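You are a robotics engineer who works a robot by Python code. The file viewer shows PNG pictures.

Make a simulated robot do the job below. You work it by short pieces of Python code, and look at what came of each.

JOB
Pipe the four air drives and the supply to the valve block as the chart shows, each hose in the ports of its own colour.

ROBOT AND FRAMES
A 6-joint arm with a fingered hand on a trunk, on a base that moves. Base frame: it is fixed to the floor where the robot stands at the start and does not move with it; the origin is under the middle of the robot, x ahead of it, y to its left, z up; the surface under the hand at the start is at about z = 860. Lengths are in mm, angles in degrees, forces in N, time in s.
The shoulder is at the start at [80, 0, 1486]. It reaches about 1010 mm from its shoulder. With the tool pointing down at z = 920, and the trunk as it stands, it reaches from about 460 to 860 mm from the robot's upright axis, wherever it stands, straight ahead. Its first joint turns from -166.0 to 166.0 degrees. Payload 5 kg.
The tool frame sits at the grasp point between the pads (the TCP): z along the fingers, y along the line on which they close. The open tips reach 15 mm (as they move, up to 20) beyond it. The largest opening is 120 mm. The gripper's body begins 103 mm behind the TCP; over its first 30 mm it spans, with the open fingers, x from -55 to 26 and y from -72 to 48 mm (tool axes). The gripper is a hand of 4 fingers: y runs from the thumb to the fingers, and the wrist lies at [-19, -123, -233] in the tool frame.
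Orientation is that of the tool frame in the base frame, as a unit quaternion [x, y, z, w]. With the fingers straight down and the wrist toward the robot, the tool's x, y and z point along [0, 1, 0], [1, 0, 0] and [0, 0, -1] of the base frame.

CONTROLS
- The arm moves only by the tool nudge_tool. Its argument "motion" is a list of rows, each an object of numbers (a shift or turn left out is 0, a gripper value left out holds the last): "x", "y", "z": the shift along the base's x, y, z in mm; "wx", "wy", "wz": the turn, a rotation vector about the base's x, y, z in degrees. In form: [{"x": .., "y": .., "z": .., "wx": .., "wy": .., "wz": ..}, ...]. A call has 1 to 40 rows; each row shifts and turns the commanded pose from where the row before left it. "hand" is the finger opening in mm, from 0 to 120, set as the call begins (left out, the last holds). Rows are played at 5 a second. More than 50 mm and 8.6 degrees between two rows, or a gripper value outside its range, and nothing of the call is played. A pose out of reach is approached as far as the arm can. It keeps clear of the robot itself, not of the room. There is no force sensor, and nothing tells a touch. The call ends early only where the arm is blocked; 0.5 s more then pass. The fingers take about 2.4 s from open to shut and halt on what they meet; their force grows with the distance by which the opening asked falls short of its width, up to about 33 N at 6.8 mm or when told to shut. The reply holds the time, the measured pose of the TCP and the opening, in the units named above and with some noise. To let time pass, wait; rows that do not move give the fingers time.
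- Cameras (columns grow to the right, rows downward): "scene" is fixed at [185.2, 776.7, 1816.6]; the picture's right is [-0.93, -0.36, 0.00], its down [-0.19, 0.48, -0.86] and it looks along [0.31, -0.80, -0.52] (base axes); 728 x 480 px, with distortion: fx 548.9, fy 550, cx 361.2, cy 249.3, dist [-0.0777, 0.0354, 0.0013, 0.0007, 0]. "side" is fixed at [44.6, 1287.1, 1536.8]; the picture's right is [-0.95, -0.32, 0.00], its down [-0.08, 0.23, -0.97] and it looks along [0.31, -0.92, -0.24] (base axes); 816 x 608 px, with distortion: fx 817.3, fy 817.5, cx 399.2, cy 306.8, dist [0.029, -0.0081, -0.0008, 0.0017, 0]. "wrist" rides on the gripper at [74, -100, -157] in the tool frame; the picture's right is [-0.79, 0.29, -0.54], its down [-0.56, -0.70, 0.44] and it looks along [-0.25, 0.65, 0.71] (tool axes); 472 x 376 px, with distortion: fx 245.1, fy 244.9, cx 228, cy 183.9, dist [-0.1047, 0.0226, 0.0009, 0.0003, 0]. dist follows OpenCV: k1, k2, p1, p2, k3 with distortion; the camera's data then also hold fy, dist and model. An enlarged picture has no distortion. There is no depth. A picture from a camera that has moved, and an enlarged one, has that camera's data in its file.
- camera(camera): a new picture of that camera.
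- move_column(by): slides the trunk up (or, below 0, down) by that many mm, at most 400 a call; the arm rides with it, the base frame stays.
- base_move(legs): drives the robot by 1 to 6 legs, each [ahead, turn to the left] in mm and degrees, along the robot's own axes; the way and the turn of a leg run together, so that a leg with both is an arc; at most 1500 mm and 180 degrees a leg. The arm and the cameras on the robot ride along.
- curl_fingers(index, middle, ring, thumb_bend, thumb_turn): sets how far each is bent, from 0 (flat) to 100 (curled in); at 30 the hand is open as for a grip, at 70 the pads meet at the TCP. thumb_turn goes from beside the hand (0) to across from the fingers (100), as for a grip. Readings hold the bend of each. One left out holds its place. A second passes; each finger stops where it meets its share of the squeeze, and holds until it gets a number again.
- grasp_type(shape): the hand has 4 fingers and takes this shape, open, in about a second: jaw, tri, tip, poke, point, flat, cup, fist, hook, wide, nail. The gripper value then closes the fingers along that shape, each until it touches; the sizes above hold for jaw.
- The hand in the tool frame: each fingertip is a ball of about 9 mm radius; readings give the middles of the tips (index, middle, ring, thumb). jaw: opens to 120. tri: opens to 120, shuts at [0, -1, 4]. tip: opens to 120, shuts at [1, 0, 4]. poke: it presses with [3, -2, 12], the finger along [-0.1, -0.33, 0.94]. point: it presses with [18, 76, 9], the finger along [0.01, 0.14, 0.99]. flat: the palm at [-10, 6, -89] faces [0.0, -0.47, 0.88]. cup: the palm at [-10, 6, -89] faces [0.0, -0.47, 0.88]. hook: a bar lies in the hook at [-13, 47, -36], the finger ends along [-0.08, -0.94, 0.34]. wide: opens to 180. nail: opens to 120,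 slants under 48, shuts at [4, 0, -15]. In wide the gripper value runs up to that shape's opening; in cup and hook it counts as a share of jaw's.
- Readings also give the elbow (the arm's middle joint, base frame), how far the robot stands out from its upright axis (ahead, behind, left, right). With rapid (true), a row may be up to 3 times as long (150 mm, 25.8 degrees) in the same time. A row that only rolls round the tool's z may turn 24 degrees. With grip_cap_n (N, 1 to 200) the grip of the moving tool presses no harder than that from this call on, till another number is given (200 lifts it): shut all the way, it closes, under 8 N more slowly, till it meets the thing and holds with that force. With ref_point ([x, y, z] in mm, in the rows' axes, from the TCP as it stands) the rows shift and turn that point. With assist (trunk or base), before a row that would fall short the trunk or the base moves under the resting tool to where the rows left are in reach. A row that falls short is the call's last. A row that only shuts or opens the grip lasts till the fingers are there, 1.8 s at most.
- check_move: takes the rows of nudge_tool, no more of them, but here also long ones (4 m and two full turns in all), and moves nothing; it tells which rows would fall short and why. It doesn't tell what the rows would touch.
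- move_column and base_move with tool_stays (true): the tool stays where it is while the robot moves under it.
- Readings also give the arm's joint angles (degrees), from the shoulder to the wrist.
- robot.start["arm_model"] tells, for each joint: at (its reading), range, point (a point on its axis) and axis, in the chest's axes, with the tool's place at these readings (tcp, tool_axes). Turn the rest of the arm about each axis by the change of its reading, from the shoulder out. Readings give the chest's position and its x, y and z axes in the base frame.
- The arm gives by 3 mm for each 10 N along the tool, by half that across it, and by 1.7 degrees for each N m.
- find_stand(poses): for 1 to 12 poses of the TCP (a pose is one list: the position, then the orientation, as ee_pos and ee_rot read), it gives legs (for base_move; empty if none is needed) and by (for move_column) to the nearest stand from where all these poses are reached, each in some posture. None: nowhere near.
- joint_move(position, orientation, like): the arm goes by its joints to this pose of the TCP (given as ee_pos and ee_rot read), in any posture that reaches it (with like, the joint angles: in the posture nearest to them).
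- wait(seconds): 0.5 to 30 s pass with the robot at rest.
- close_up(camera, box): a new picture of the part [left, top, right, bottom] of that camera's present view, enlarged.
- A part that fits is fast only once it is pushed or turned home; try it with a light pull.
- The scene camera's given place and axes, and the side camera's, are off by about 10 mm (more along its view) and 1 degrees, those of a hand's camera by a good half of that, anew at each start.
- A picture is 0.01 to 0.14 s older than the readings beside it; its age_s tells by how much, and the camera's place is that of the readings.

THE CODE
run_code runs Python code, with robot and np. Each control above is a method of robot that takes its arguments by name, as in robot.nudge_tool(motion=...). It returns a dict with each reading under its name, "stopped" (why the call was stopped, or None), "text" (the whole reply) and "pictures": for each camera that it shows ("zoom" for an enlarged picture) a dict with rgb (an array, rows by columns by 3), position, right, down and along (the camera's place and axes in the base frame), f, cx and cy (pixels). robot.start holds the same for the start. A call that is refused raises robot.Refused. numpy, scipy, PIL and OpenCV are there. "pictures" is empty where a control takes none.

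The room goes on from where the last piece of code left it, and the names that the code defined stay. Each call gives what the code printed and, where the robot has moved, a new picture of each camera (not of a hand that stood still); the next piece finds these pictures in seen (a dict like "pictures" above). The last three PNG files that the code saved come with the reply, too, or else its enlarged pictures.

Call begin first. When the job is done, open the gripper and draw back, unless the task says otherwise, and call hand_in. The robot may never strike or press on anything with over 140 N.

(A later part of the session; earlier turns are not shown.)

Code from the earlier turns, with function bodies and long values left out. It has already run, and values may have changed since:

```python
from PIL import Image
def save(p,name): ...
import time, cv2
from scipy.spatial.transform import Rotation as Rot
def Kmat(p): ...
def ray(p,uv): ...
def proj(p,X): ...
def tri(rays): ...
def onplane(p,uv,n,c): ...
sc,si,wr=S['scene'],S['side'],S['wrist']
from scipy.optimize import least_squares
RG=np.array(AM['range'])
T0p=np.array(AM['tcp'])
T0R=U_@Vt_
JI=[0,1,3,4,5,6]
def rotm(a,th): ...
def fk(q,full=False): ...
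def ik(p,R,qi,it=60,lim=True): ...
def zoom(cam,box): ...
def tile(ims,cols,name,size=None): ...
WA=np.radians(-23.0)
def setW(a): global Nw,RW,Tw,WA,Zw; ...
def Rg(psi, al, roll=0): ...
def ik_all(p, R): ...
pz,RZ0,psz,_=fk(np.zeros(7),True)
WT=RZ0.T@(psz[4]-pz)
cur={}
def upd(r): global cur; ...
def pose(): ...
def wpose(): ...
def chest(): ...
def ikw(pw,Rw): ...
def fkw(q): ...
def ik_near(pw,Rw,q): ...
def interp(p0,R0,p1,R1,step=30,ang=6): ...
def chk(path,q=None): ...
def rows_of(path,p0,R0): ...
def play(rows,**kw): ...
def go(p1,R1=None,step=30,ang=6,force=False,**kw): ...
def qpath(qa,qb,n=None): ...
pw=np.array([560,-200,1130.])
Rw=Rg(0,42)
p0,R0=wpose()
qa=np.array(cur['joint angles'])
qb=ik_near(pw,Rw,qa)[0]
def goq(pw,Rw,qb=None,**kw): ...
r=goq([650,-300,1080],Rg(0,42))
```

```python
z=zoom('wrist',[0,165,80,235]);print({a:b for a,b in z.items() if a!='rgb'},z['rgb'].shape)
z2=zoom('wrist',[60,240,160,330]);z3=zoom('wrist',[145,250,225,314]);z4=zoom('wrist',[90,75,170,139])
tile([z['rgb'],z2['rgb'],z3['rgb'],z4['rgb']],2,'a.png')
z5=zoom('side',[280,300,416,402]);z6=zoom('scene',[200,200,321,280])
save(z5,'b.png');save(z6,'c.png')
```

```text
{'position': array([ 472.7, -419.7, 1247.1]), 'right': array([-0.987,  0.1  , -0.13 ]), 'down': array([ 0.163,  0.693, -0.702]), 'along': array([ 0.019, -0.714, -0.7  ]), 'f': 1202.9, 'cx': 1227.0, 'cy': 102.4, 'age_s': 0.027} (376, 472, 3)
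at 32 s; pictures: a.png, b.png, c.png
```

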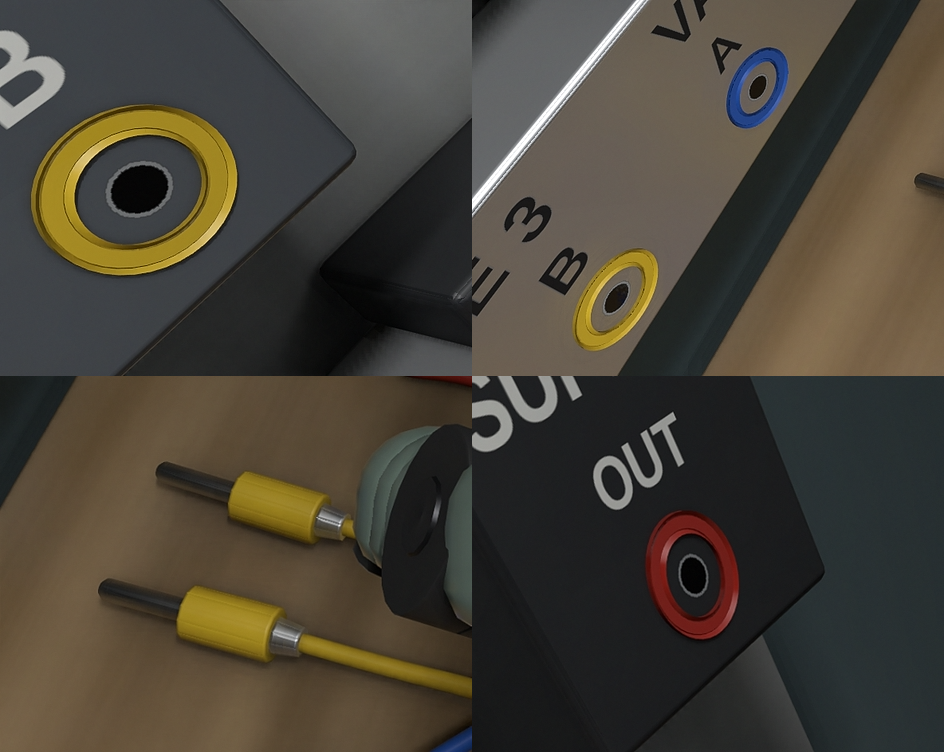

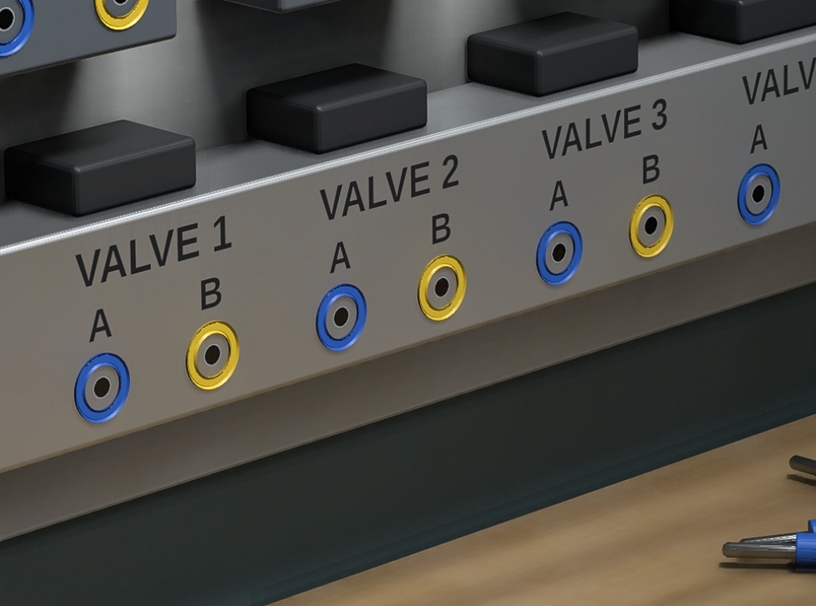

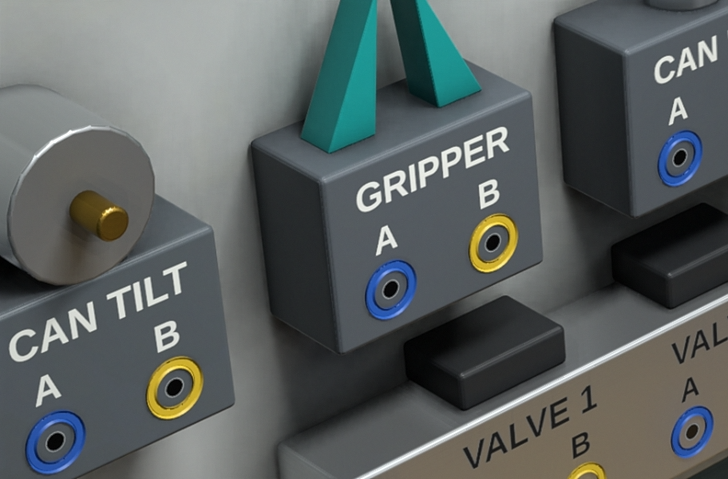

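```python
NAMES=['tiltA','tiltB','gripA','gripB','liftA','liftB','iceA','iceB','sup','V1A','V1B','V2A','V2B','V3A','V3B','V4A','V4B','IN']
COL={n:('r' if n in('sup','IN') else 'b' if n[-1]=='A' else 'y') for n in NAMES}
# camera model in WALL frame. correction: 6-vector in camera axes
COR={'wrist':np.zeros(6),'scene':np.zeros(6),'side':np.zeros(6)}
def raw(p,cam):
    M=np.stack([p['right'],p['down'],p['along']],1).astype(float);U,_,Vt=np.linalg.svd(M);M=U@Vt
    return dict(cam=cam,o=np.array(p['position'],float),M=M,K=Kmat(p),d=np.array(p['dist'],float) if p.get('dist') is not None else np.zeros(5),rgb=np.asarray(p['rgb']).astype(np.uint8) if 'rgb' in p else None)
def cpose(v,cor=None):
    c=COR[v['cam']] if cor is None else cor
    return RW.T@(v['o']+v['M']@c[:3]), RW.T@v['M']@Rot.from_rotvec(np.radians(c[3:])).as_matrix()
def P2(v,X,cor=None):
    o,M=cpose(v,cor);c=(np.atleast_2d(X)-o)@M
    x=c[:,0]/c[:,2];y=c[:,1]/c[:,2];k1,k2,p1,p2,k3=v['d'];r2=x*x+y*y;g=1+k1*r2+k2*r2*r2+k3*r2**3
    xd=x*g+2*p1*x*y+p2*(r2+2*x*x);yd=y*g+p1*(r2+2*y*y)+2*p2*x*y
    K=v['K'];out=np.stack([K[0,0]*xd+K[0,2],K[1,1]*yd+K[1,2]],1);out[c[:,2]<=0]=-1e5
    return out
def norm2(v,uv):
    return cv2.undistortPointsIter(np.array([[uv]],float),v['K'],v['d'],None,None,(3,100,1e-10))[0,0]
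def RAY(v,uv):
    o,M=cpose(v);d=M@np.r_[norm2(v,uv),1];return o,d/np.linalg.norm(d)
def ONZ(v,uv,z):
    o,d=RAY(v,uv);return o+d*(z-o[2])/d[2]
def ONN(v,uv,n):
    o,d=RAY(v,uv);return o+d*(n-o[0])/d[0]
def shot(cam): return raw(upd(robot.camera(camera=cam))['pictures'][cam],cam)
def zm(cam,box): return raw(zoom(cam,box),cam)
SZ={'wrist':(472,376),'scene':(728,480),'side':(816,608)}
def zat(cam,uv,k=6):
    W,H=SZ[cam];w,h=W/k,H/k
    x=np.clip(uv[0]-w/2,0,W-w);y=np.clip(uv[1]-h/2,0,H-h)
    return zm(cam,[x,y,x+w,y+h])
OBS=[] # (view, name, normalized xy, sigma_rad)
def addobs(v,name,uv,sig):
    OBS.append(({k:x for k,x in v.items() if k!='rgb'},name,norm2(v,uv),sig))
vs=raw(dict(si,f=1503.1,fy=1503.1,cx=571.7,cy=397.4,dist=None),'side')
for n,uv in zip(NAMES,[(235,416),(276,408),(352,390),(389,383),(455,368),(487,361),(545,349),(574,343),(645,327),(383,505),(416,495),(457,483),(487,474),(524,463),(552,455),(586,445),(612,437),(648,426)]): addobs(vs,n,uv,1/1500)
v=raw(sc,'scene')
for n,uv in dict(IN=(402,227),V1A=(281,289),V4B=(386,235),iceB=(367,202),tiltA=(209,273),sup=(402,186),tiltB=(229,265),gripA=(265,247),gripB=(282,241),V2B=(329,267)).items(): addobs(v,n,uv,1/500)
v=raw(wr,'wrist')
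for n,uv in dict(IN=(219,212),V1A=(102,60),V4B=(197,186),iceB=(206,120),liftB=(160,61),gripB=(117,9)).items(): addobs(v,n,uv,1/245)
v=raw(seen['wrist'],'wrist')
for n,uv in dict(V4A=(119,262),V3B=(87,314),V4B=(141,228),IN=(167,188),sup=(126,108),iceB=(22,200),V3A=(52,366)).items(): addobs(v,n,uv,1/245)
PORT={n:ONN(vs,P2(vs,[0,0,0])[0]*0+vs['K'][:2,:2]@o[2]+vs['K'][:2,2],835) for n,o in zip(NAMES,OBS[:18])}
def bundle(obs,plane=True):
    keys=list(PORT)
    x0=np.r_[COR['wrist'],COR['scene'],COR['side'],np.array([PORT[k] for k in keys]).ravel()]
    O=np.array([o[0]['o'] for o in obs]);M=np.array([o[0]['M'] for o in obs]);ci=np.array([['wrist','scene','side'].index(o[0]['cam']) for o in obs]);pi=np.array([keys.index(o[1]) for o in obs]);Z=np.array([o[2] for o in obs]);SG=np.array([o[3] for o in obs])
    def res(x,rawr=False):
        C=x[:18].reshape(3,6);X=x[18:].reshape(-1,3)
        Rc=Rot.from_rotvec(np.radians(C[:,3:])).as_matrix()
        c=np.einsum('nji,nj->ni',M,X[pi]@RW.T-O)-C[ci,:3];c=np.einsum('nji,nj->ni',Rc[ci],c)
        e=c[:,:2]/c[:,2:]-Z
        if rawr: return e*c[:,2:]
        pr=np.r_[C[0,:3]/6,C[0,3:]/0.6,C[1,:3]/12,C[1,3:],C[2,:3]/12,C[2,3:]]
        ex=(X[:18,0]-835)/40
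        return np.r_[(e/SG[:,None]).ravel(),pr,ex]
    s=least_squares(res,x0,loss='soft_l1',f_scale=2)
    C=s.x[:18].reshape(3,6)
    for k,c in zip(['wrist','scene','side'],C): COR[k]=c
    for k,X in zip(keys,s.x[18:].reshape(-1,3)): PORT[k]=X
    return res(s.x,True),s
e,s=bundle(OBS);print(COR);print(np.abs(e).max())
for k in PORT: print(k,PORT[k].round(1))
```

```text
{'wrist': array([-1.513,  1.818,  4.365,  0.863, -0.065,  0.528]), 'scene': array([  0.425,  -0.751, -15.993,   0.22 ,   1.094,   0.186]), 'side': array([ 6.804, -1.569,  5.915, -0.016,  0.656, -0.116])}
4.825140341718031
tiltA [ 825.1  264.7 1131. ]
tiltB [ 822.   212.6 1130.5]
gripA [ 825.9  101.4 1130. ]
gripB [ 814.6   55.2 1132. ]
liftA [ 835.   -71.7 1125.4]
liftB [ 814.3 -106.8 1131.8]
iceA [ 835.  -236.7 1123.3]
iceB [ 811.6 -266.7 1130.5]
sup [ 810.6 -416.6 1129.4]
V1A [818.2  66.2 985.3]
V1B [835.   -2.2 977.9]
V2A [835.  -72.3 977.2]
V2B [803.  -93.7 990.6]
V3A [ 813.8 -172.   986.3]
V3B [ 812.1 -226.1  984.9]
V4A [ 811.  -292.5  985.4]
V4B [ 809.5 -346.2  985.8]
IN [ 809.9 -426.3  985.2]
at 32 s; pictures: none, as the robot has not moved
```

```python
def cmask(rgb,c):
    h=cv2.cvtColor(rgb,cv2.COLOR_RGB2HSV).astype(int);H,S_,V=h[...,0],h[...,1],h[...,2]
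    if c=='b': return (H>100)&(H<125)&(S_>120)&(V>45)
    if c=='y': return (H>=20)&(H<35)&(S_>165)&(V>60)
    return ((H<6)|(H>172))&(S_>140)&(V>40)
def rect(v,c,e1,e2,half,res):
    h1,h2=(half,half) if np.isscalar(half) else half
    a=np.arange(-h1,h1+1e-6,res);b=np.arange(-h2,h2+1e-6,res);A,B=np.meshgrid(a,b)
    X=np.asarray(c)+A[...,None]*np.asarray(e1)+B[...,None]*np.asarray(e2)
    uv=P2(v,X.reshape(-1,3)).reshape(A.shape+(2,)).astype(np.float32)
    return cv2.remap(v['rgb'],uv[...,0],uv[...,1],cv2.INTER_LINEAR),X
def det_port(v,n,half=32,dbg=None):
    res=0.2
    im,X=rect(v,PORT[n],[0,-1,0],[0,0,-1],half,res)
    m=cmask(im,COL[n]).astype(np.uint8);m=cv2.morphologyEx(m,cv2.MORPH_CLOSE,np.ones((7,7),np.uint8))
    nl,lab,st,ce=cv2.connectedComponentsWithStats(m)
    best=None
    for i in range(1,nl):
        if st[i,4]*res*res<120: continue
        pts=np.argwhere(lab==i)[:,::-1].astype(np.float32);(cx,cy),rr=cv2.minEnclosingCircle(pts)
        if not 11<rr*res<17.5: continue
        d=np.hypot(cx-im.shape[1]/2,cy-im.shape[0]/2)
        if best is None or d<best[0]: best=(d,cx,cy,rr)
    if best is None: return None
    _,cx,cy,rr=best
    g=cv2.GaussianBlur(cv2.cvtColor(im,cv2.COLOR_RGB2GRAY).astype(np.float32),(0,0),0.8)
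    # fit bright rim / dark disc edge
    th=np.linspace(0,2*np.pi,48,endpoint=False)
    for it in range(3):
        rs=np.arange(1.0,6.5,0.05)/res
        px=(cx+np.outer(np.cos(th),rs)).astype(np.float32);py=(cy+np.outer(np.sin(th),rs)).astype(np.float32)
        pr=cv2.remap(g,px,py,cv2.INTER_LINEAR);gr=cv2.GaussianBlur(np.gradient(pr,axis=1),(0,0),sigmaX=2,sigmaY=0.01)
        k=gr.argmax(1);P=np.stack([px[np.arange(48),k],py[np.arange(48),k]],1)
        f=least_squares(lambda x:np.hypot(P[:,0]-x[0],P[:,1]-x[1])-x[2],[cx,cy,3.5/res],loss='soft_l1',f_scale=0.5)
        cx,cy,r0=f.x
    rms=np.sqrt(np.mean(f.fun**2))*res
    if dbg is not None:
        cv2.circle(im,(int(cx),int(cy)),int(r0),(255,0,255),1);dbg.append(im)
    if rms>0.3 or not 2.5<r0*res<5: return None
    Xc=X[0,0]+cx*res*np.array([0,-1,0])+cy*res*np.array([0,0,-1])
    return P2(v,Xc)[0],Xc,r0*res,rr*res,rms
def see_ports(cam,names=None,dbg=None,add=True):
    v0=shot(cam);W,H=SZ[cam];out={}
    for n in names or NAMES:
        uv=P2(v0,PORT[n])[0];o,M=cpose(v0);c=(PORT[n]-o)@M
        if c[2]<=0 or np.hypot(c[0],c[1])/c[2]>1.25: continue
        if not(12<uv[0]<W-12 and 12<uv[1]<H-12): continue
        k=6 if cam!='wrist' else float(np.clip(c[2]/55,2.5,6))
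        v=zat(cam,uv,k);d=det_port(v,n,dbg=dbg)
        if d is None: continue
        out[n]=d
        if add: addobs(v,n,d[0],(1/900 if cam=='wrist' else 1/5000))
    return out
for n,o in zip(NAMES,OBS[:18]):
    oo,d=RAY(vs,vs['K'][:2,:2]@o[2]+vs['K'][:2,2]);nn=np.array([1,-0.02,0]);PORT[n]=oo+d*(819-oo@nn)/(d@nn)
OBS0=OBS;OBS=[]
dbg=[]
for cam in ('side','scene','wrist'):
    o=see_ports(cam,dbg=dbg);print(cam,{k:(round(d[2],2),round(d[3],1),round(d[4],2)) for k,d in o.items()})
tile(dbg,9,'a.png',150)
```

```text
side {'tiltA': (np.float64(3.67), 13.6, np.float64(0.05)), 'tiltB': (np.float64(3.67), 13.2, np.float64(0.05)), 'gripA': (np.float64(3.67), 13.7, np.float64(0.05)), 'gripB': (np.float64(3.66), 13.3, np.float64(0.06)), 'liftA': (np.float64(3.63), 13.8, np.float64(0.05)), 'liftB': (np.float64(3.63), 13.3, np.float64(0.07)), 'iceA': (np.float64(3.64), 14.0, np.float64(0.07)), 'iceB': (np.float64(3.61), 13.3, np.float64(0.07)), 'sup': (np.float64(3.59), 14.2, np.float64(0.07)), 'V1A': (np.float64(3.67), 13.5, np.float64(0.05)), 'V1B': (np.float64(3.69), 13.3, np.float64(0.06)), 'V2A': (np.float64(3.68), 13.6, np.float64(0.06)), 'V2B': (np.float64(3.67), 13.3, np.float64(0.07)), 'V3A': (np.float64(3.67), 13.7, np.float64(0.07)), 'V3B': (np.float64(3.65), 13.4, np.float64(0.08)), 'V4A': (np.float64(3.62), 13.9, np.float64(0.07)), 'V4B': (np.float64(3.66), 13.4, np.float64(0.07)), 'IN': (np.float64(3.66), 13.6, np.float64(0.1))}
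scene {'tiltA': (np.float64(3.58), 13.7, np.float64(0.05)), 'tiltB': (np.float64(3.58), 13.2, np.float64(0.06)), 'gripA': (np.float64(3.56), 13.8, np.float64(0.06)), 'gripB': (np.float64(3.57), 13.2, np.float64(0.06)), 'liftA': (np.float64(3.56), 14.0, np.float64(0.07)), 'liftB': (np.float64(3.55), 13.2, np.float64(0.06)), 'iceA': (np.float64(3.53), 14.2, np.float64(0.09)), 'iceB': (np.float64(3.5), 13.2, np.float64(0.08)), 'sup': (np.float64(3.37), 14.6, np.float64(0.09)), 'V1A': (np.float64(3.61), 13.5, np.float64(0.07)), 'V1B': (np.float64(3.62), 13.4, np.float64(0.05)), 'V2A': (np.float64(3.63), 13.6, np.float64(0.08)), 'V2B': (np.float64(3.6), 13.3, np.float64(0.08)), 'V3A': (np.float64(3.59), 13.7, np.float64(0.12)), 'V3B': (np.float64(3.55), 13.4, np.float64(0.1)), 'V4A': (np.float64(3.53), 13.8, np.float64(0.08)), 'V4B': (np.float64(3.48), 13.3, np.float64(0.11)), 'IN': (np.float64(3.47), 13.7, np.float64(0.13))}
wrist {'iceB': (np.float64(3.72), 13.4, np.float64(0.05)), 'sup': (np.float64(3.75), 14.2, np.float64(0.07)), 'V3A': (np.float64(3.72), 13.7, np.float64(0.06)), 'V3B': (np.float64(3.73), 13.5, np.float64(0.05)), 'V4A': (np.float64(3.75), 13.8, np.float64(0.06)), 'V4B': (np.float64(3.75), 13.8, np.float64(0.06)), 'IN': (np.float64(3.74), 14.3, np.float64(0.08))}
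at 32 s; pictures: a.png
```

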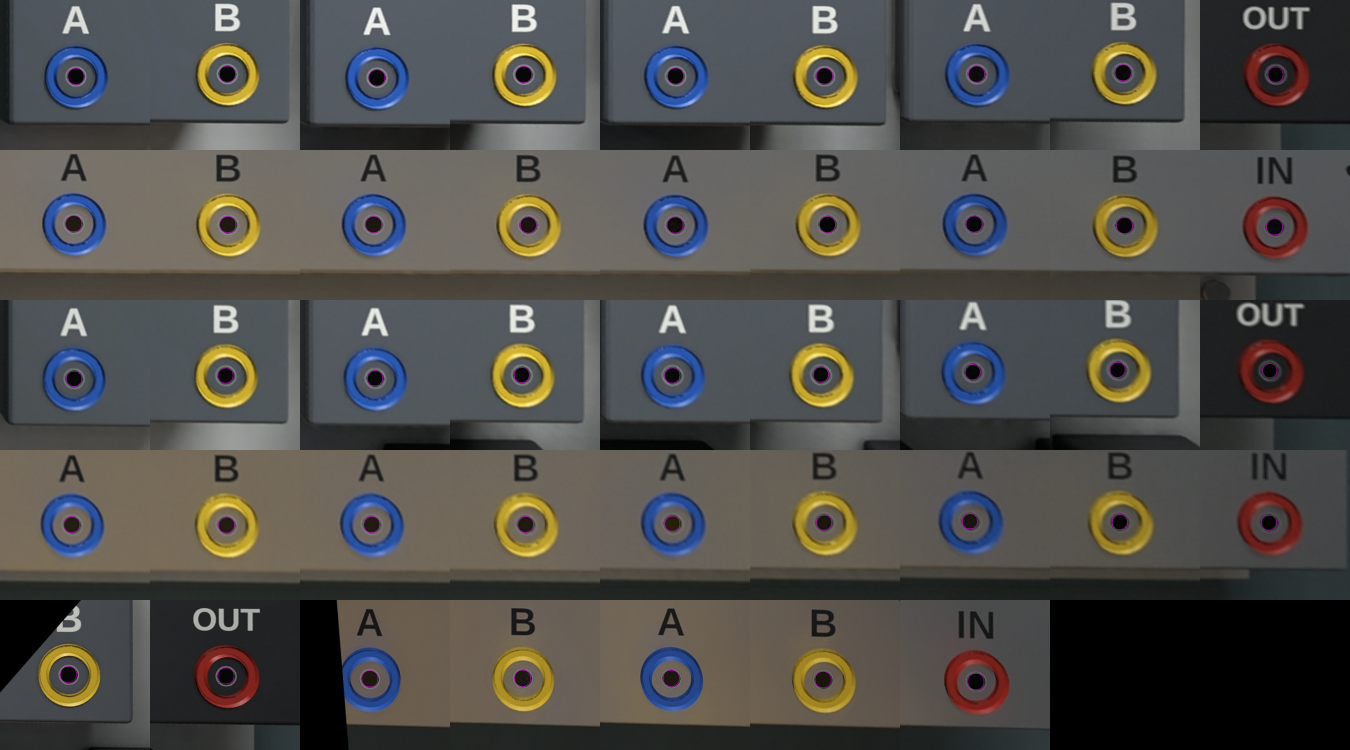

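```python
poses=[([700,-330,1000],Rg(0,42)),([680,-180,1060],Rg(35,42)),([660,-150,1080],Rg(70,45)),([690,0,1010],Rg(0,42)),([650,50,1080],Rg(40,60,20)),([690,150,1090],Rg(0,42)),([660,230,1100],Rg(60,40)),([640,60,1060],Rg(90,30)),([640,-100,1080],Rg(20,70,-20)),([640,-250,1050],Rg(50,20))]
q=np.array(cur['joint angles']);p0,R0=wpose()
for p,R in poses:
    mm,jm,q=chk(interp(p0,R0,np.array(p,float),R),q);p0,R0=np.array(p,float),R;print(round(mm),round(jm),q.round())
```

```text
32 5 [ 28.   8.   0. 100. -19. -58.  79.]
28 7 [ 28.   2.   0. 119.  13. -69.  42.]
28 7 [ 39.  11.   0. 109.  47. -87.   9.]
24 12 [-19.   3.   0. 109. -48. -86. 115.]
18 9 [  4.  -9.   0. 129.  11. -67.  78.]
11 12 [ -37.   16.    0.  105.  -56. -104.  118.]
14 6 [-25.   4.   0. 125. -12. -78.  66.]
20 10 [ 11.   5.   0. 121.  30. -89.   9.]
21 33 [ 11. -20.   0. 118. -44. -14. 105.]
23 38 [ 36.  11.   0. 115.  14. -87.  15.]
at 32 s; pictures: none, as the robot has not moved
```

```python
poses[8]=([640,-100,1090],Rg(25,45,-10))
for p,R in poses:
    go(p,R);upd(robot.wait(seconds=0.6))
    o=see_ports('wrist');print(np.round(wpose()[0]-p,1),list(o))
e,s=bundle(OBS);print(COR)
for cam in COR:
    m=np.array([o[0]['cam']==cam for o in OBS]);print(cam,m.sum(),np.sqrt((e[m]**2).sum(1).mean()),np.abs(e[m]).max())
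for k in PORT: print(k,PORT[k].round(1))
```

```text
[-2.1 -1.3  0.2] ['sup', 'V3B', 'V4A', 'V4B', 'IN']
[ 1.1  0.2 -0.1] ['liftB', 'iceA', 'iceB', 'sup', 'V1B', 'V2A', 'V2B', 'V3A', 'V3B', 'V4A', 'V4B']
[-0.3 -0.5  0.6] ['gripA', 'gripB', 'liftA', 'liftB', 'iceA', 'iceB', 'sup', 'V1A', 'V1B', 'V2A', 'V2B']
[ 1.4  0.9 -1.8] ['liftA', 'liftB', 'iceA', 'V1A', 'V1B', 'V2A', 'V2B', 'V3A', 'V3B', 'V4A', 'V4B', 'IN']
[-1.3  0.5  1.7] ['tiltB', 'gripA', 'gripB', 'liftA', 'liftB', 'V1A', 'V1B', 'V2A', 'V2B', 'V3A', 'V3B', 'V4A']
[ 0.1  2.1 -0.7] ['tiltB', 'gripA', 'gripB', 'liftA', 'liftB', 'iceA', 'iceB', 'V1A', 'V1B', 'V2A', 'V2B', 'V3A', 'V3B', 'V4A']
[-0.3 -2.7  0.4] ['tiltA', 'tiltB', 'gripA', 'gripB', 'liftA', 'liftB', 'V3B']
[-0.4  0.7  0.3] ['tiltA', 'tiltB', 'gripA', 'gripB', 'liftA', 'liftB', 'V1A']
[-0.   1.  -0.5] ['liftA', 'liftB', 'iceA', 'iceB', 'sup', 'V1A', 'V1B', 'V2A', 'V2B', 'V3A', 'V3B', 'V4A', 'V4B']
[-0.4 -0.4  0. ] ['iceA', 'iceB', 'sup', 'V2B', 'V3A', 'V3B', 'V4A', 'V4B', 'IN']
{'wrist': array([ 1.127, -0.918, -0.116,  0.913, -0.607,  0.522]), 'scene': array([  0.102,   3.838, -20.392,   0.46 ,   1.13 ,   0.52 ]), 'side': array([ 9.564, -1.29 ,  1.224,  0.114,  0.58 ,  0.06 ])}
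wrist 108 0.7015714028158181 1.8081693548434021
scene 18 0.2664310465861105 0.39416186442260853
side 18 0.35256697555191113 0.9806909623402781
tiltA [ 819.   269.  1137.1]
tiltB [ 817.6  215.1 1136.8]
gripA [ 815.8  109.2 1136.7]
gripB [ 815.1   55.2 1136.5]
liftA [ 814.   -51.  1135.9]
liftB [ 813.3 -105.4 1135.6]
iceA [ 811.2 -211.9 1135.4]
iceB [ 809.8 -265.6 1135.6]
sup [ 803.9 -409.8 1137.2]
V1A [815.7  69.5 991.3]
V1B [815.1  15.2 990.7]
V2A [814.  -51.  990.5]
V2B [ 813.3 -105.2  990.3]
V3A [ 812.2 -171.2  990.4]
V3B [ 811.9 -225.7  990.1]
V4A [ 810.7 -292.   990. ]
V4B [ 810.2 -346.6  989.6]
IN [ 809.2 -425.2  989.3]
at 58 s; pictures: scene, wrist, side, 246_zoom.png, 247_zoom.png, 248_zoom.png
```

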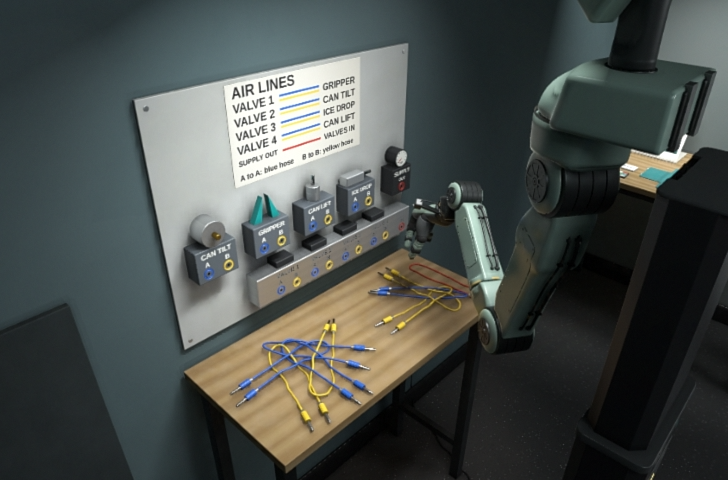

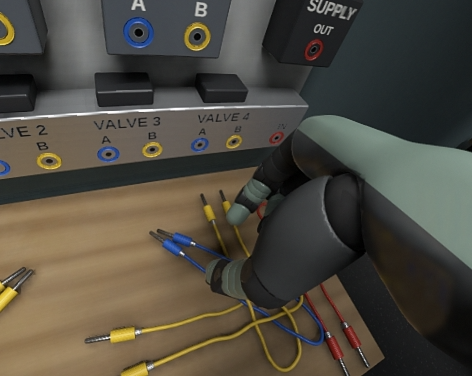

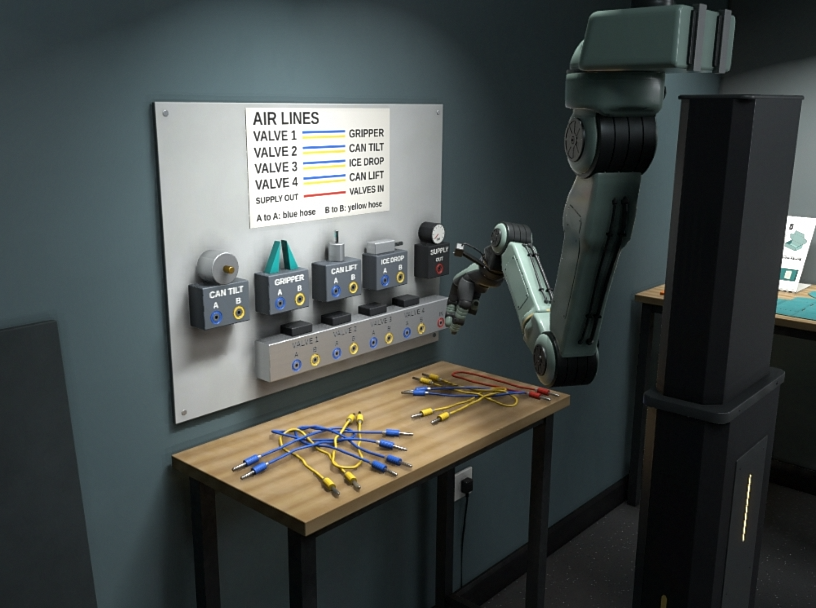

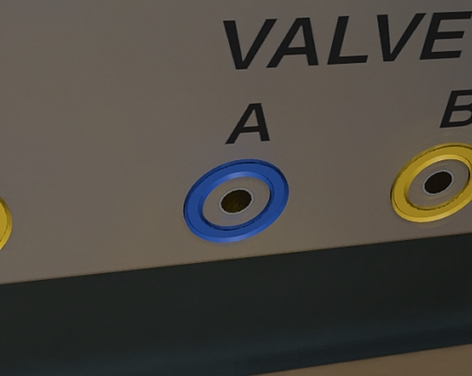

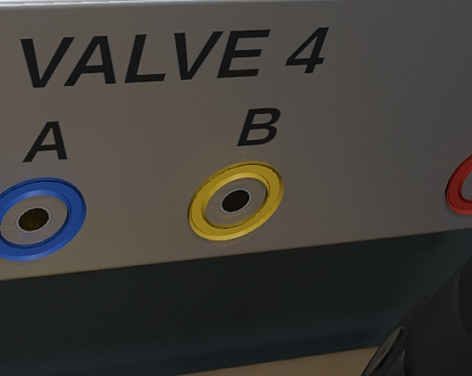

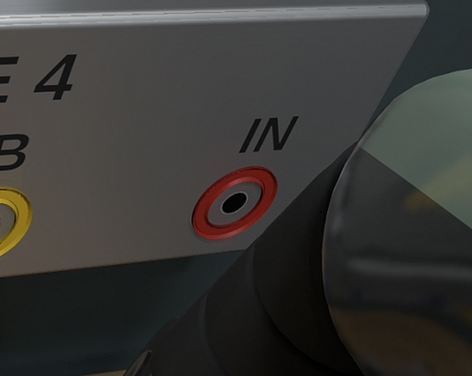

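```python
Pv=np.array([PORT[n] for n in NAMES[9:]]);sl=np.polyfit(Pv[:,1],Pv[:,0],1)[0]
old=RW.copy();setW(WA-np.arctan(sl));print(np.degrees(WA))
for k in PORT: PORT[k]=RW.T@old@PORT[k]
for k in PORT: print(k,PORT[k].round(1))
def mosaic(cam,c,e1,e2,half,res,k=4):
    v0=shot(cam);W,H=SZ[cam]
    im,X=rect(v0,c,e1,e2,half,res);uv=P2(v0,X.reshape(-1,3)).reshape(X.shape[:2]+(2,))
    ok=(uv[...,0]>=0)&(uv[...,0]<W)&(uv[...,1]>=0)&(uv[...,1]<H)
    w,h=W/k*0.85,H/k*0.85;u0,v0_=uv[ok].min(0)
    I=np.floor((uv[...,0]-u0)/w).astype(int);J=np.floor((uv[...,1]-v0_)/h).astype(int)
    for i,j in set(zip(I[ok].tolist(),J[ok].tolist())):
        m=ok&(I==i)&(J==j)
        v=zat(cam,[u0+(i+.5)*w,v0_+(j+.5)*h],k);im2,_=rect(v,c,e1,e2,half,res)
        m&=im2.sum(2)>0;im[m]=im2[m]
    return im,X
def topmap(cam='scene',z=867,c=(665,-45),half=(460,225),res=0.6,k=4,grid=True):
    im,X=mosaic(cam,[c[0],c[1],z],[0,-1,0],[-1,0,0],half,res,k);im=np.ascontiguousarray(im)
    if grid:
        st=50
        for t in np.arange(np.ceil((c[1]-half[0])/st)*st,c[1]+half[0],st):
            x=int(round((c[1]+half[0]-t)/res));cv2.putText(im,'%d'%t,(x-12,12),0,0.4,(255,255,255),1)
            for n in np.arange(np.ceil((c[0]-half[1])/st)*st,c[0]+half[1],st):
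                y=int(round((c[0]+half[1]-n)/res));cv2.drawMarker(im,(x,y),(255,255,255),0,5)
                cv2.putText(im,'%d'%n,(0,y+4),0,0.4,(255,255,255),1)
    return im
go([600,-420,1150],Rg(0,42))
Image.fromarray(topmap('scene')).save('a.png');Image.fromarray(topmap('side')).save('b.png')
```

```text
-23.75904723995466
tiltA [ 815.4  279.8 1137.1]
tiltB [ 814.7  225.9 1136.8]
gripA [ 814.3  120.  1136.7]
gripB [ 814.3   66.  1136.5]
liftA [ 814.6  -40.3 1135.9]
liftB [ 814.6  -94.6 1135.6]
iceA [ 813.9 -201.2 1135.4]
iceB [ 813.3 -254.9 1135.6]
sup [ 809.2 -399.1 1137.2]
V1A [814.7  80.3 991.3]
V1B [814.8  25.9 990.7]
V2A [814.6 -40.2 990.5]
V2B [814.6 -94.4 990.3]
V3A [ 814.4 -160.5  990.4]
V3B [ 814.8 -214.9  990.1]
V4A [ 814.5 -281.2  990. ]
V4B [ 814.7 -335.8  989.6]
IN [ 814.8 -414.5  989.3]
at 60 s; pictures: scene, wrist, side, a.png, b.png
```

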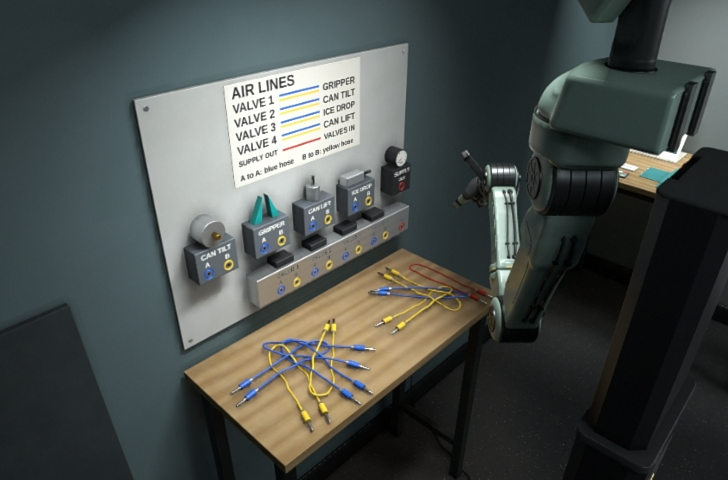

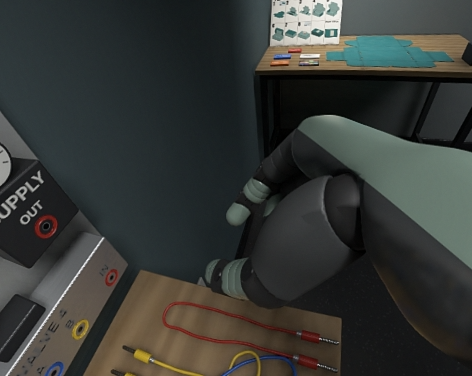

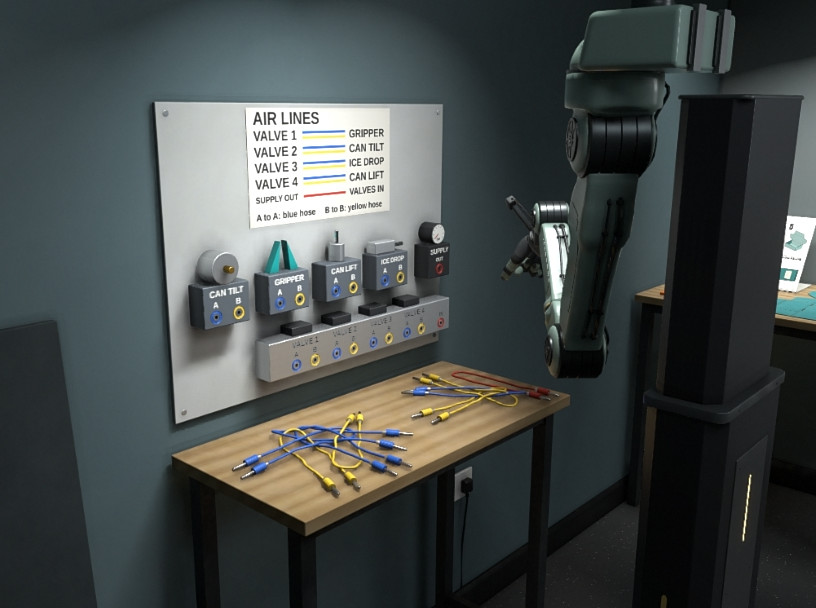

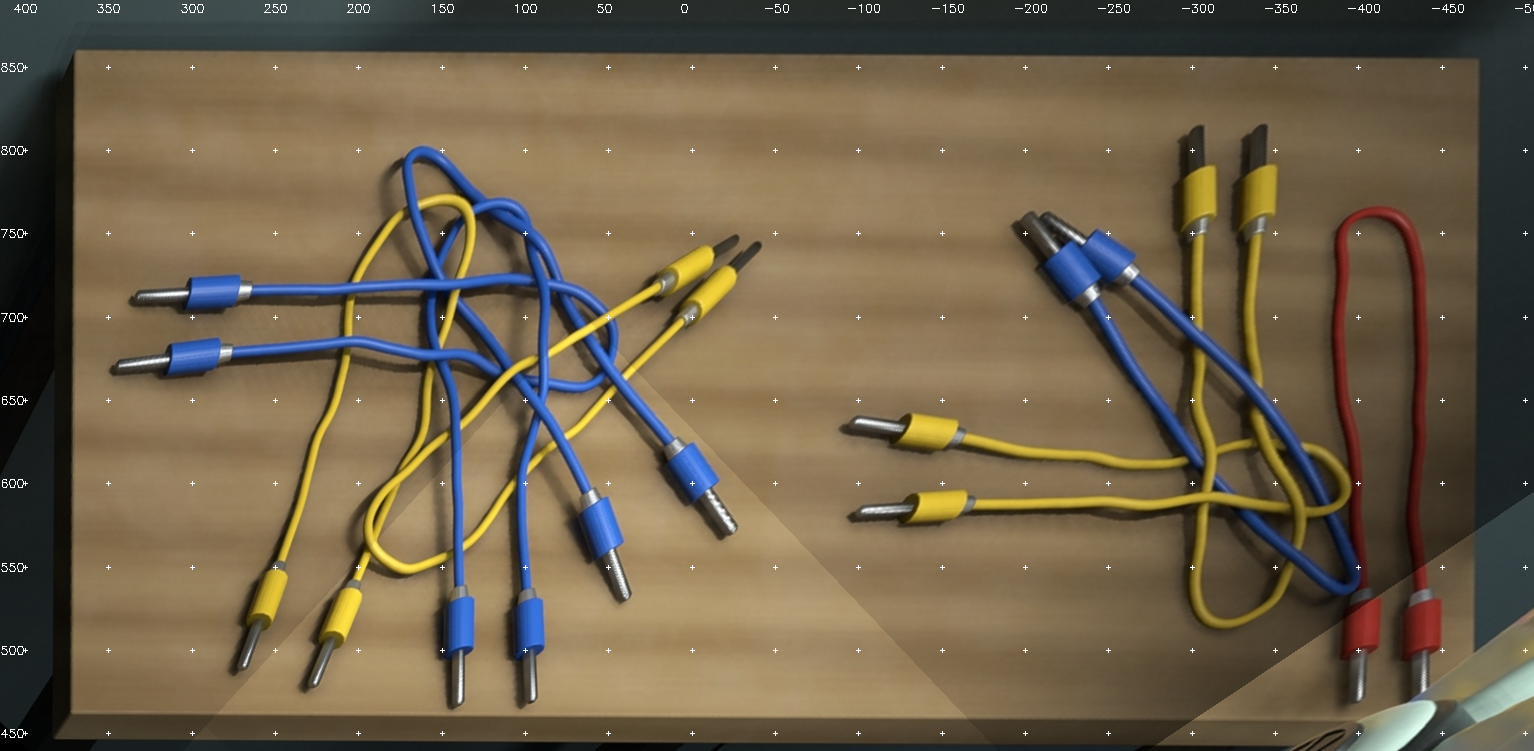

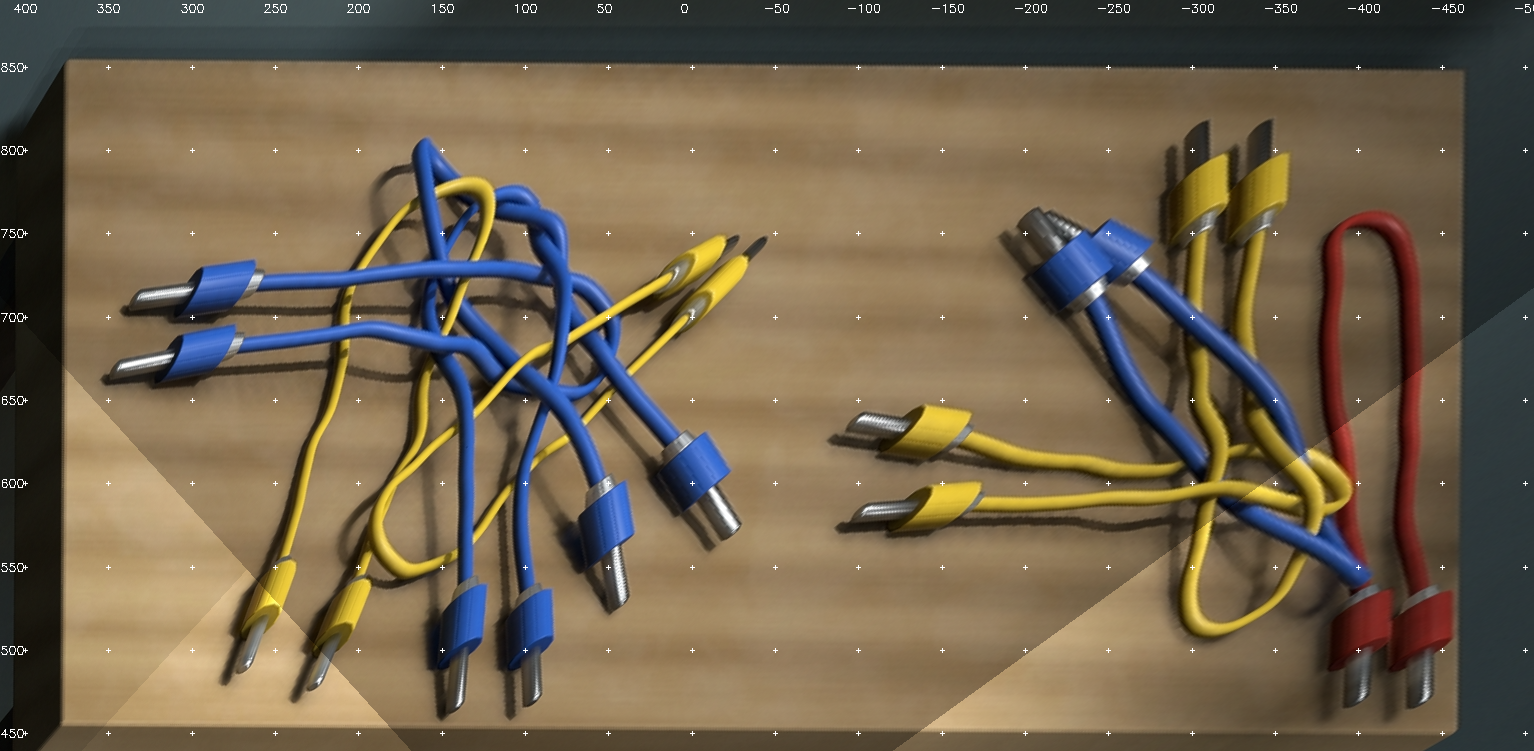

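```python
CAMT=np.array([74,-100,-157.])
def look_pose(target,R,dist,dirt=(0.05,0.5,0.95)):
    d=np.array(dirt,float);d/=np.linalg.norm(d)
    cam=np.array(target,float)-R@d*dist
    return cam-R@CAMT
for tg in ([630,-320,865],[660,130,865]):
    for R in (Rg(45,10,0),Rg(90,5,0),Rg(0,15,15),Rg(0,15,-15)):
        p=look_pose(tg,R,350);o=ikw(p,R);print(p.round(),o[0][0].round() if o else None,o[0][1].round() if o else None)
```

```text
[ 504. -357.  999.] 30.0 [ 54.   5.   0. 116.  13. -85.  -3.]
[ 567. -423. 1009.] 21.0 [ 58.  28.   0.  86.  33. -94. -48.]
[ 503. -291. 1001.] 14.0 [  40.    3.    0.  122.   -9. -101.   53.]
[ 503. -227.  968.] 26.0 [ 11. -13.   0. 121. -47. -82.  78.]
[534.  93. 999.] 16.0 [-28.  -8.   0. 130. -33. -99.  64.]
[ 597.   27. 1009.] 20.0 [  3.  -2.   0. 127.   5. -88.   1.]
[ 533.  159. 1001.] -9.0 [ -35.    5.    0.  120.  -31. -124.  114.]
[533. 223. 968.] -13.0 [ -52.   18.    0.   85.  -54. -128.  120.]
at 60 s; pictures: none, as the robot has not moved
```

```python
R=Rg(45,10);go(look_pose([630,-320,865],R,370),R);upd(robot.wait(seconds=0.6))
Image.fromarray(topmap('wrist',c=(650,-290),half=(220,200),res=0.4,k=4)).save('a.png')
R=Rg(80,5);go(look_pose([660,130,865],R,400),R);upd(robot.wait(seconds=0.6))
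Image.fromarray(topmap('wrist',c=(650,150),half=(220,200),res=0.4,k=4)).save('b.png')
```

```text
at 67 s; pictures: scene, wrist, side, a.png, b.png
```

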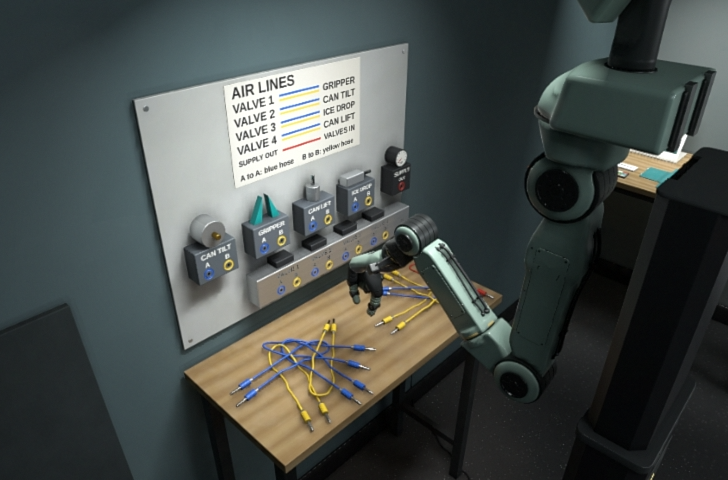

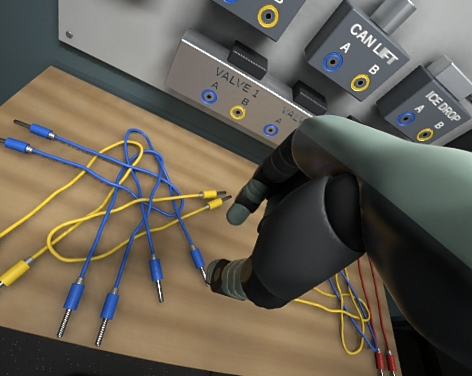

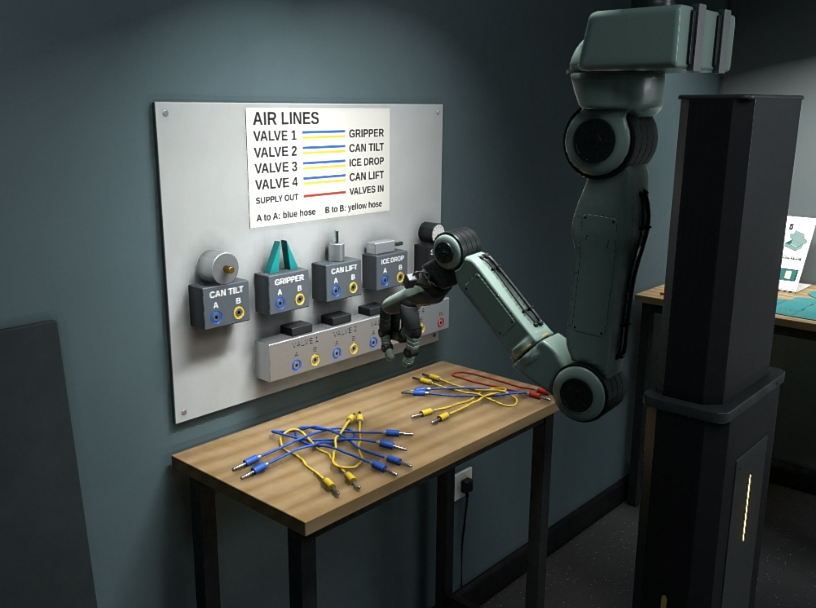

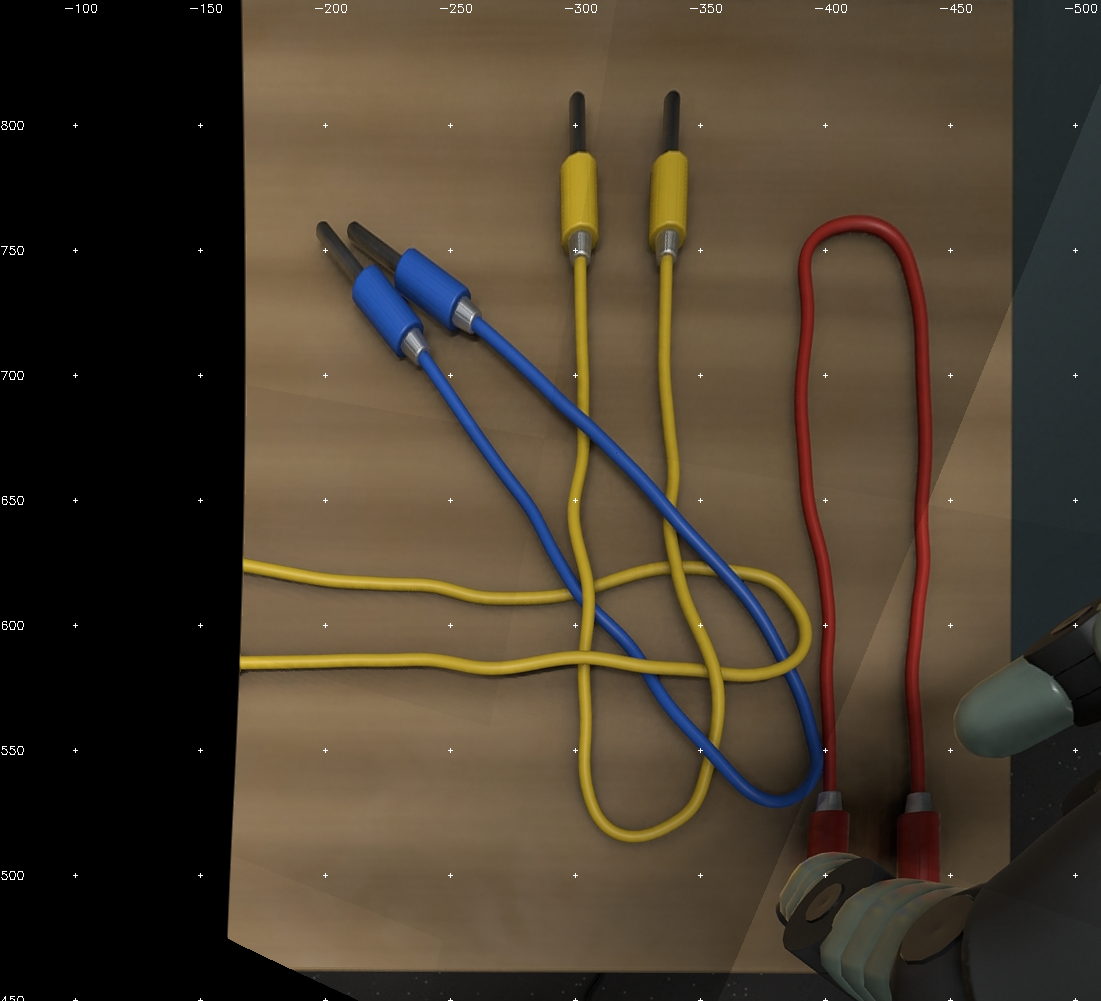

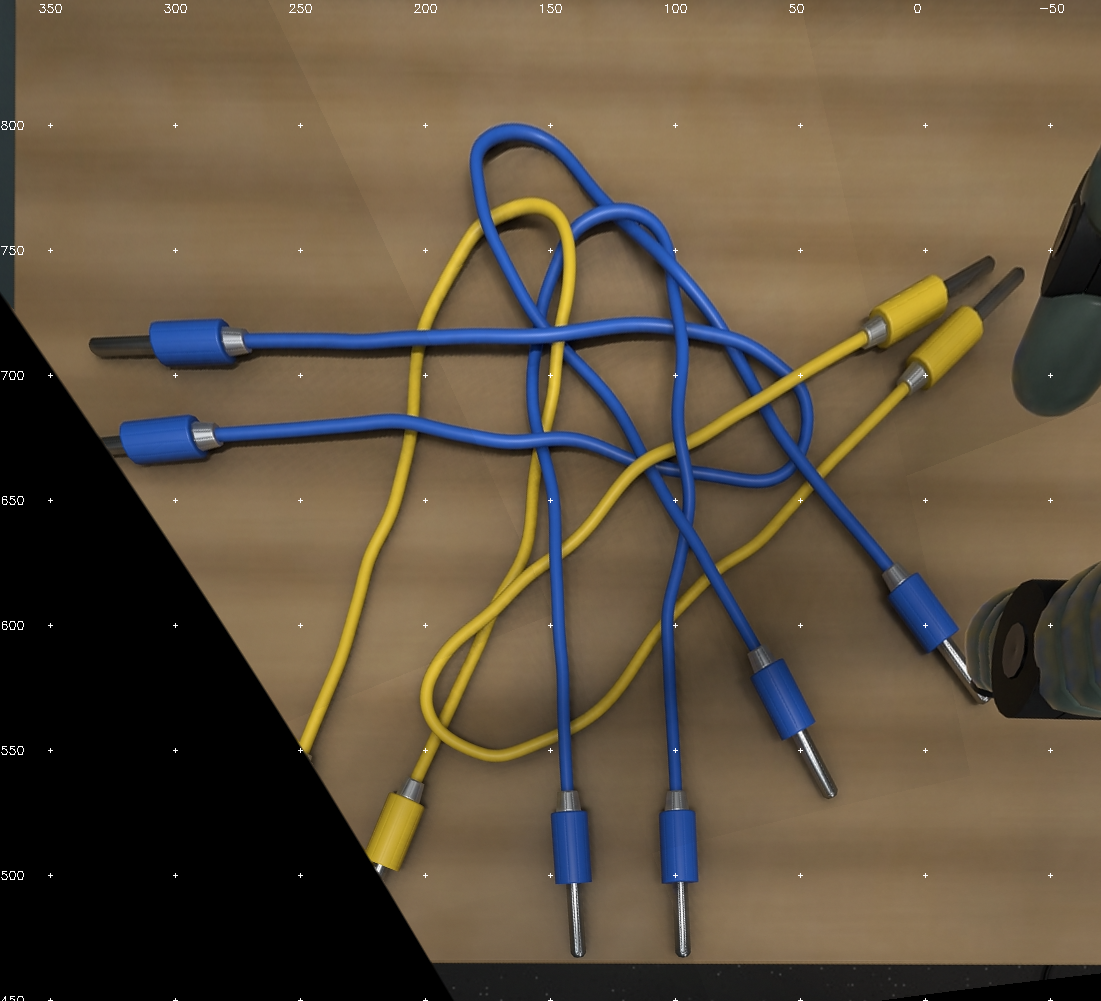

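```python
SL,SR,PL,PR=29.0,7.2,30.0,3.2
def dvec(psi,el=0):
    a,b=np.radians([psi,el]);return np.array([np.cos(a)*np.cos(b),np.sin(a)*np.cos(b),np.sin(b)])
def circ(c,d,r,n=24):
    e1=np.cross(d,[0.13,0.21,0.97]);e1/=np.linalg.norm(e1);e2=np.cross(d,e1);th=np.linspace(0,2*np.pi,n,endpoint=False)
    return c+r*(np.outer(np.cos(th),e1)+np.outer(np.sin(th),e2))
def hull(v,X):
    uv=P2(v,X);from scipy.spatial import ConvexHull
    return uv[ConvexHull(uv).vertices]
def sleeve_hull(v,c,d,L=None,r=None):
    L=L or SL;r=r or SR
    return hull(v,np.vstack([circ(c+d*L/2,d,r),circ(c-d*L/2,d,r)]))
def pin_hull(v,c,d):
    t=c+d*(SL/2+PL-PR)
    return hull(v,np.vstack([circ(c+d*SL/2,d,PR),circ(t,d,PR),circ(t+d*PR*.5,d,PR*.866),circ(t+d*PR*.866,d,PR*.5),[t+d*PR]]))
def sdist(H,P):
    E=np.roll(H,-1,0)-H;N=np.stack([E[:,1],-E[:,0]],1);N/=np.linalg.norm(N,axis=1)[:,None]+1e-9
    return (P@N.T-(H*N).sum(1)).max(1)
def mmpp(v,c):
    o,M=cpose(v);return ((c-o)@M[:,2])/v['K'][0,0]
def sleeve_pts(v,col,c,d,marg=9):
    s=mmpp(v,c);m=cmask(cv2.GaussianBlur(v['rgb'],(0,0),0.7),col).astype(np.uint8)
    k=max(1,int(1.5/s))|1;m=cv2.morphologyEx(m,cv2.MORPH_CLOSE,np.ones((k,k),np.uint8))
    k=max(3,int(7.5/s))|1;op=cv2.morphologyEx(m,cv2.MORPH_OPEN,cv2.getStructuringElement(cv2.MORPH_ELLIPSE,(k,k)))
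    k=max(3,int(3.5/s))|1;m=m&cv2.dilate(op,np.ones((k,k),np.uint8))
    nl,lab,st,ce=cv2.connectedComponentsWithStats(m)
    if nl<2: return None
    u=P2(v,c)[0];i=1+np.argmin(np.linalg.norm(ce[1:]-u,axis=1))
    cs,_=cv2.findContours((lab==i).astype(np.uint8),cv2.RETR_EXTERNAL,cv2.CHAIN_APPROX_NONE)
    P=np.vstack([x[:,0] for x in cs]).astype(float)
    P=P[sdist(sleeve_hull(v,c,d),P)*s<marg]
    return P[::max(1,len(P)//120)] if len(P)>10 else None
def fit_plug(views,col,c,psi,el=0,zfix=None,elfix=None,size=False):
    c=np.array(c,float);x=np.r_[c,psi,el,SL,SR]
    for fs in (2.0,0.4):
        PP_=[(v,sleeve_pts(v,col,x[:3],dvec(x[3],x[4]))) for v in views];PP_=[(v,P) for v,P in PP_ if P is not None]
        def res(x):
            d=dvec(x[3],x[4]);o=[(sdist(sleeve_hull(v,x[:3],d,x[5],x[6]),P)+0.5)*mmpp(v,x[:3]) for v,P in PP_]
            pr=[(x[5]-SL)*(0.01 if size else 30),(x[6]-SR)*(0.01 if size else 30),(x[2]-zfix)*30 if zfix else (x[2]-c[2])*0.02,(x[4]-elfix)*3 if elfix is not None else (x[4]-el)*0.02]
            return np.concatenate(o),np.array(pr)
        def rr(x):
            a,b=res(x);return np.r_[np.sign(a)*fs*np.sqrt(np.log1p((a/fs)**2)),b]
        x=least_squares(rr,x,diff_step=None,x_scale=[1,1,1,3,3,1,1],max_nfev=40).x
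    a,_=res(x)
    return x,float(np.median(np.abs(a)))
def overlay(v,c,d,crop=None):
    im=v['rgb'].copy()
    for H in (sleeve_hull(v,c,d),pin_hull(v,c,d)): cv2.polylines(im,[np.round(H*16).astype(np.int32)],True,(255,0,255),1,cv2.LINE_AA,4)
    return im
def zpt(cam,X,k=6,v0=None):
    v0=v0 or shot(cam);return zat(cam,P2(v0,X)[0],k)
tg={'Bd1':('b',[512,141,867],180),'Bc1':('b',[570,57,867],-152),'Yd1':('y',[727,6,867],-58),'Bb1':('b',[713,294,867],92)}
V={k:[] for k in tg}
def grab():
    v0=shot('wrist')
    for k,(col,c,psi) in tg.items():
        u=P2(v0,c)[0]
        if 20<u[0]<215 and 20<u[1]<356: V[k].append(zat('wrist',u,4))
grab()
for p,R in [([640,130,990],Rg(10,25)),([520,90,980],Rg(45,10)),([640,-40,1000],Rg(110,15))]:
    go(p,R);upd(robot.wait(seconds=0.6));grab()
ims=[]
for k,(col,c,psi) in tg.items():
    if len(V[k])<2: print(k,len(V[k]));continue
    x,e=fit_plug(V[k],col,c,psi,size=True);print(k,len(V[k]),x.round(2),round(e,2))
    ims+=[overlay(v,x[:3],dvec(x[3],x[4])) for v in V[k]]
tile(ims,4,'a.png',300)
```

```text
go: off by [ 1.1  3.4 -1.7] 0.5
go: off by [ 3.3  0.4 -1. ] 0.6
Bd1 2 [512.1  141.6  868.25 183.44  -4.68  30.45   7.02] 0.11
Bc1 3 [ 569.06   57.62  871.5  -150.28   -9.48   27.97    7.07] 0.28
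Yd1 4 [725.1    6.63 867.53 -56.18  -2.85  26.38   7.46] 0.74
Bb1 2 [707.29 289.71 875.17  77.58 -20.15  28.02   6.95] 0.22
at 77 s; pictures: scene, wrist, side, a.png
```

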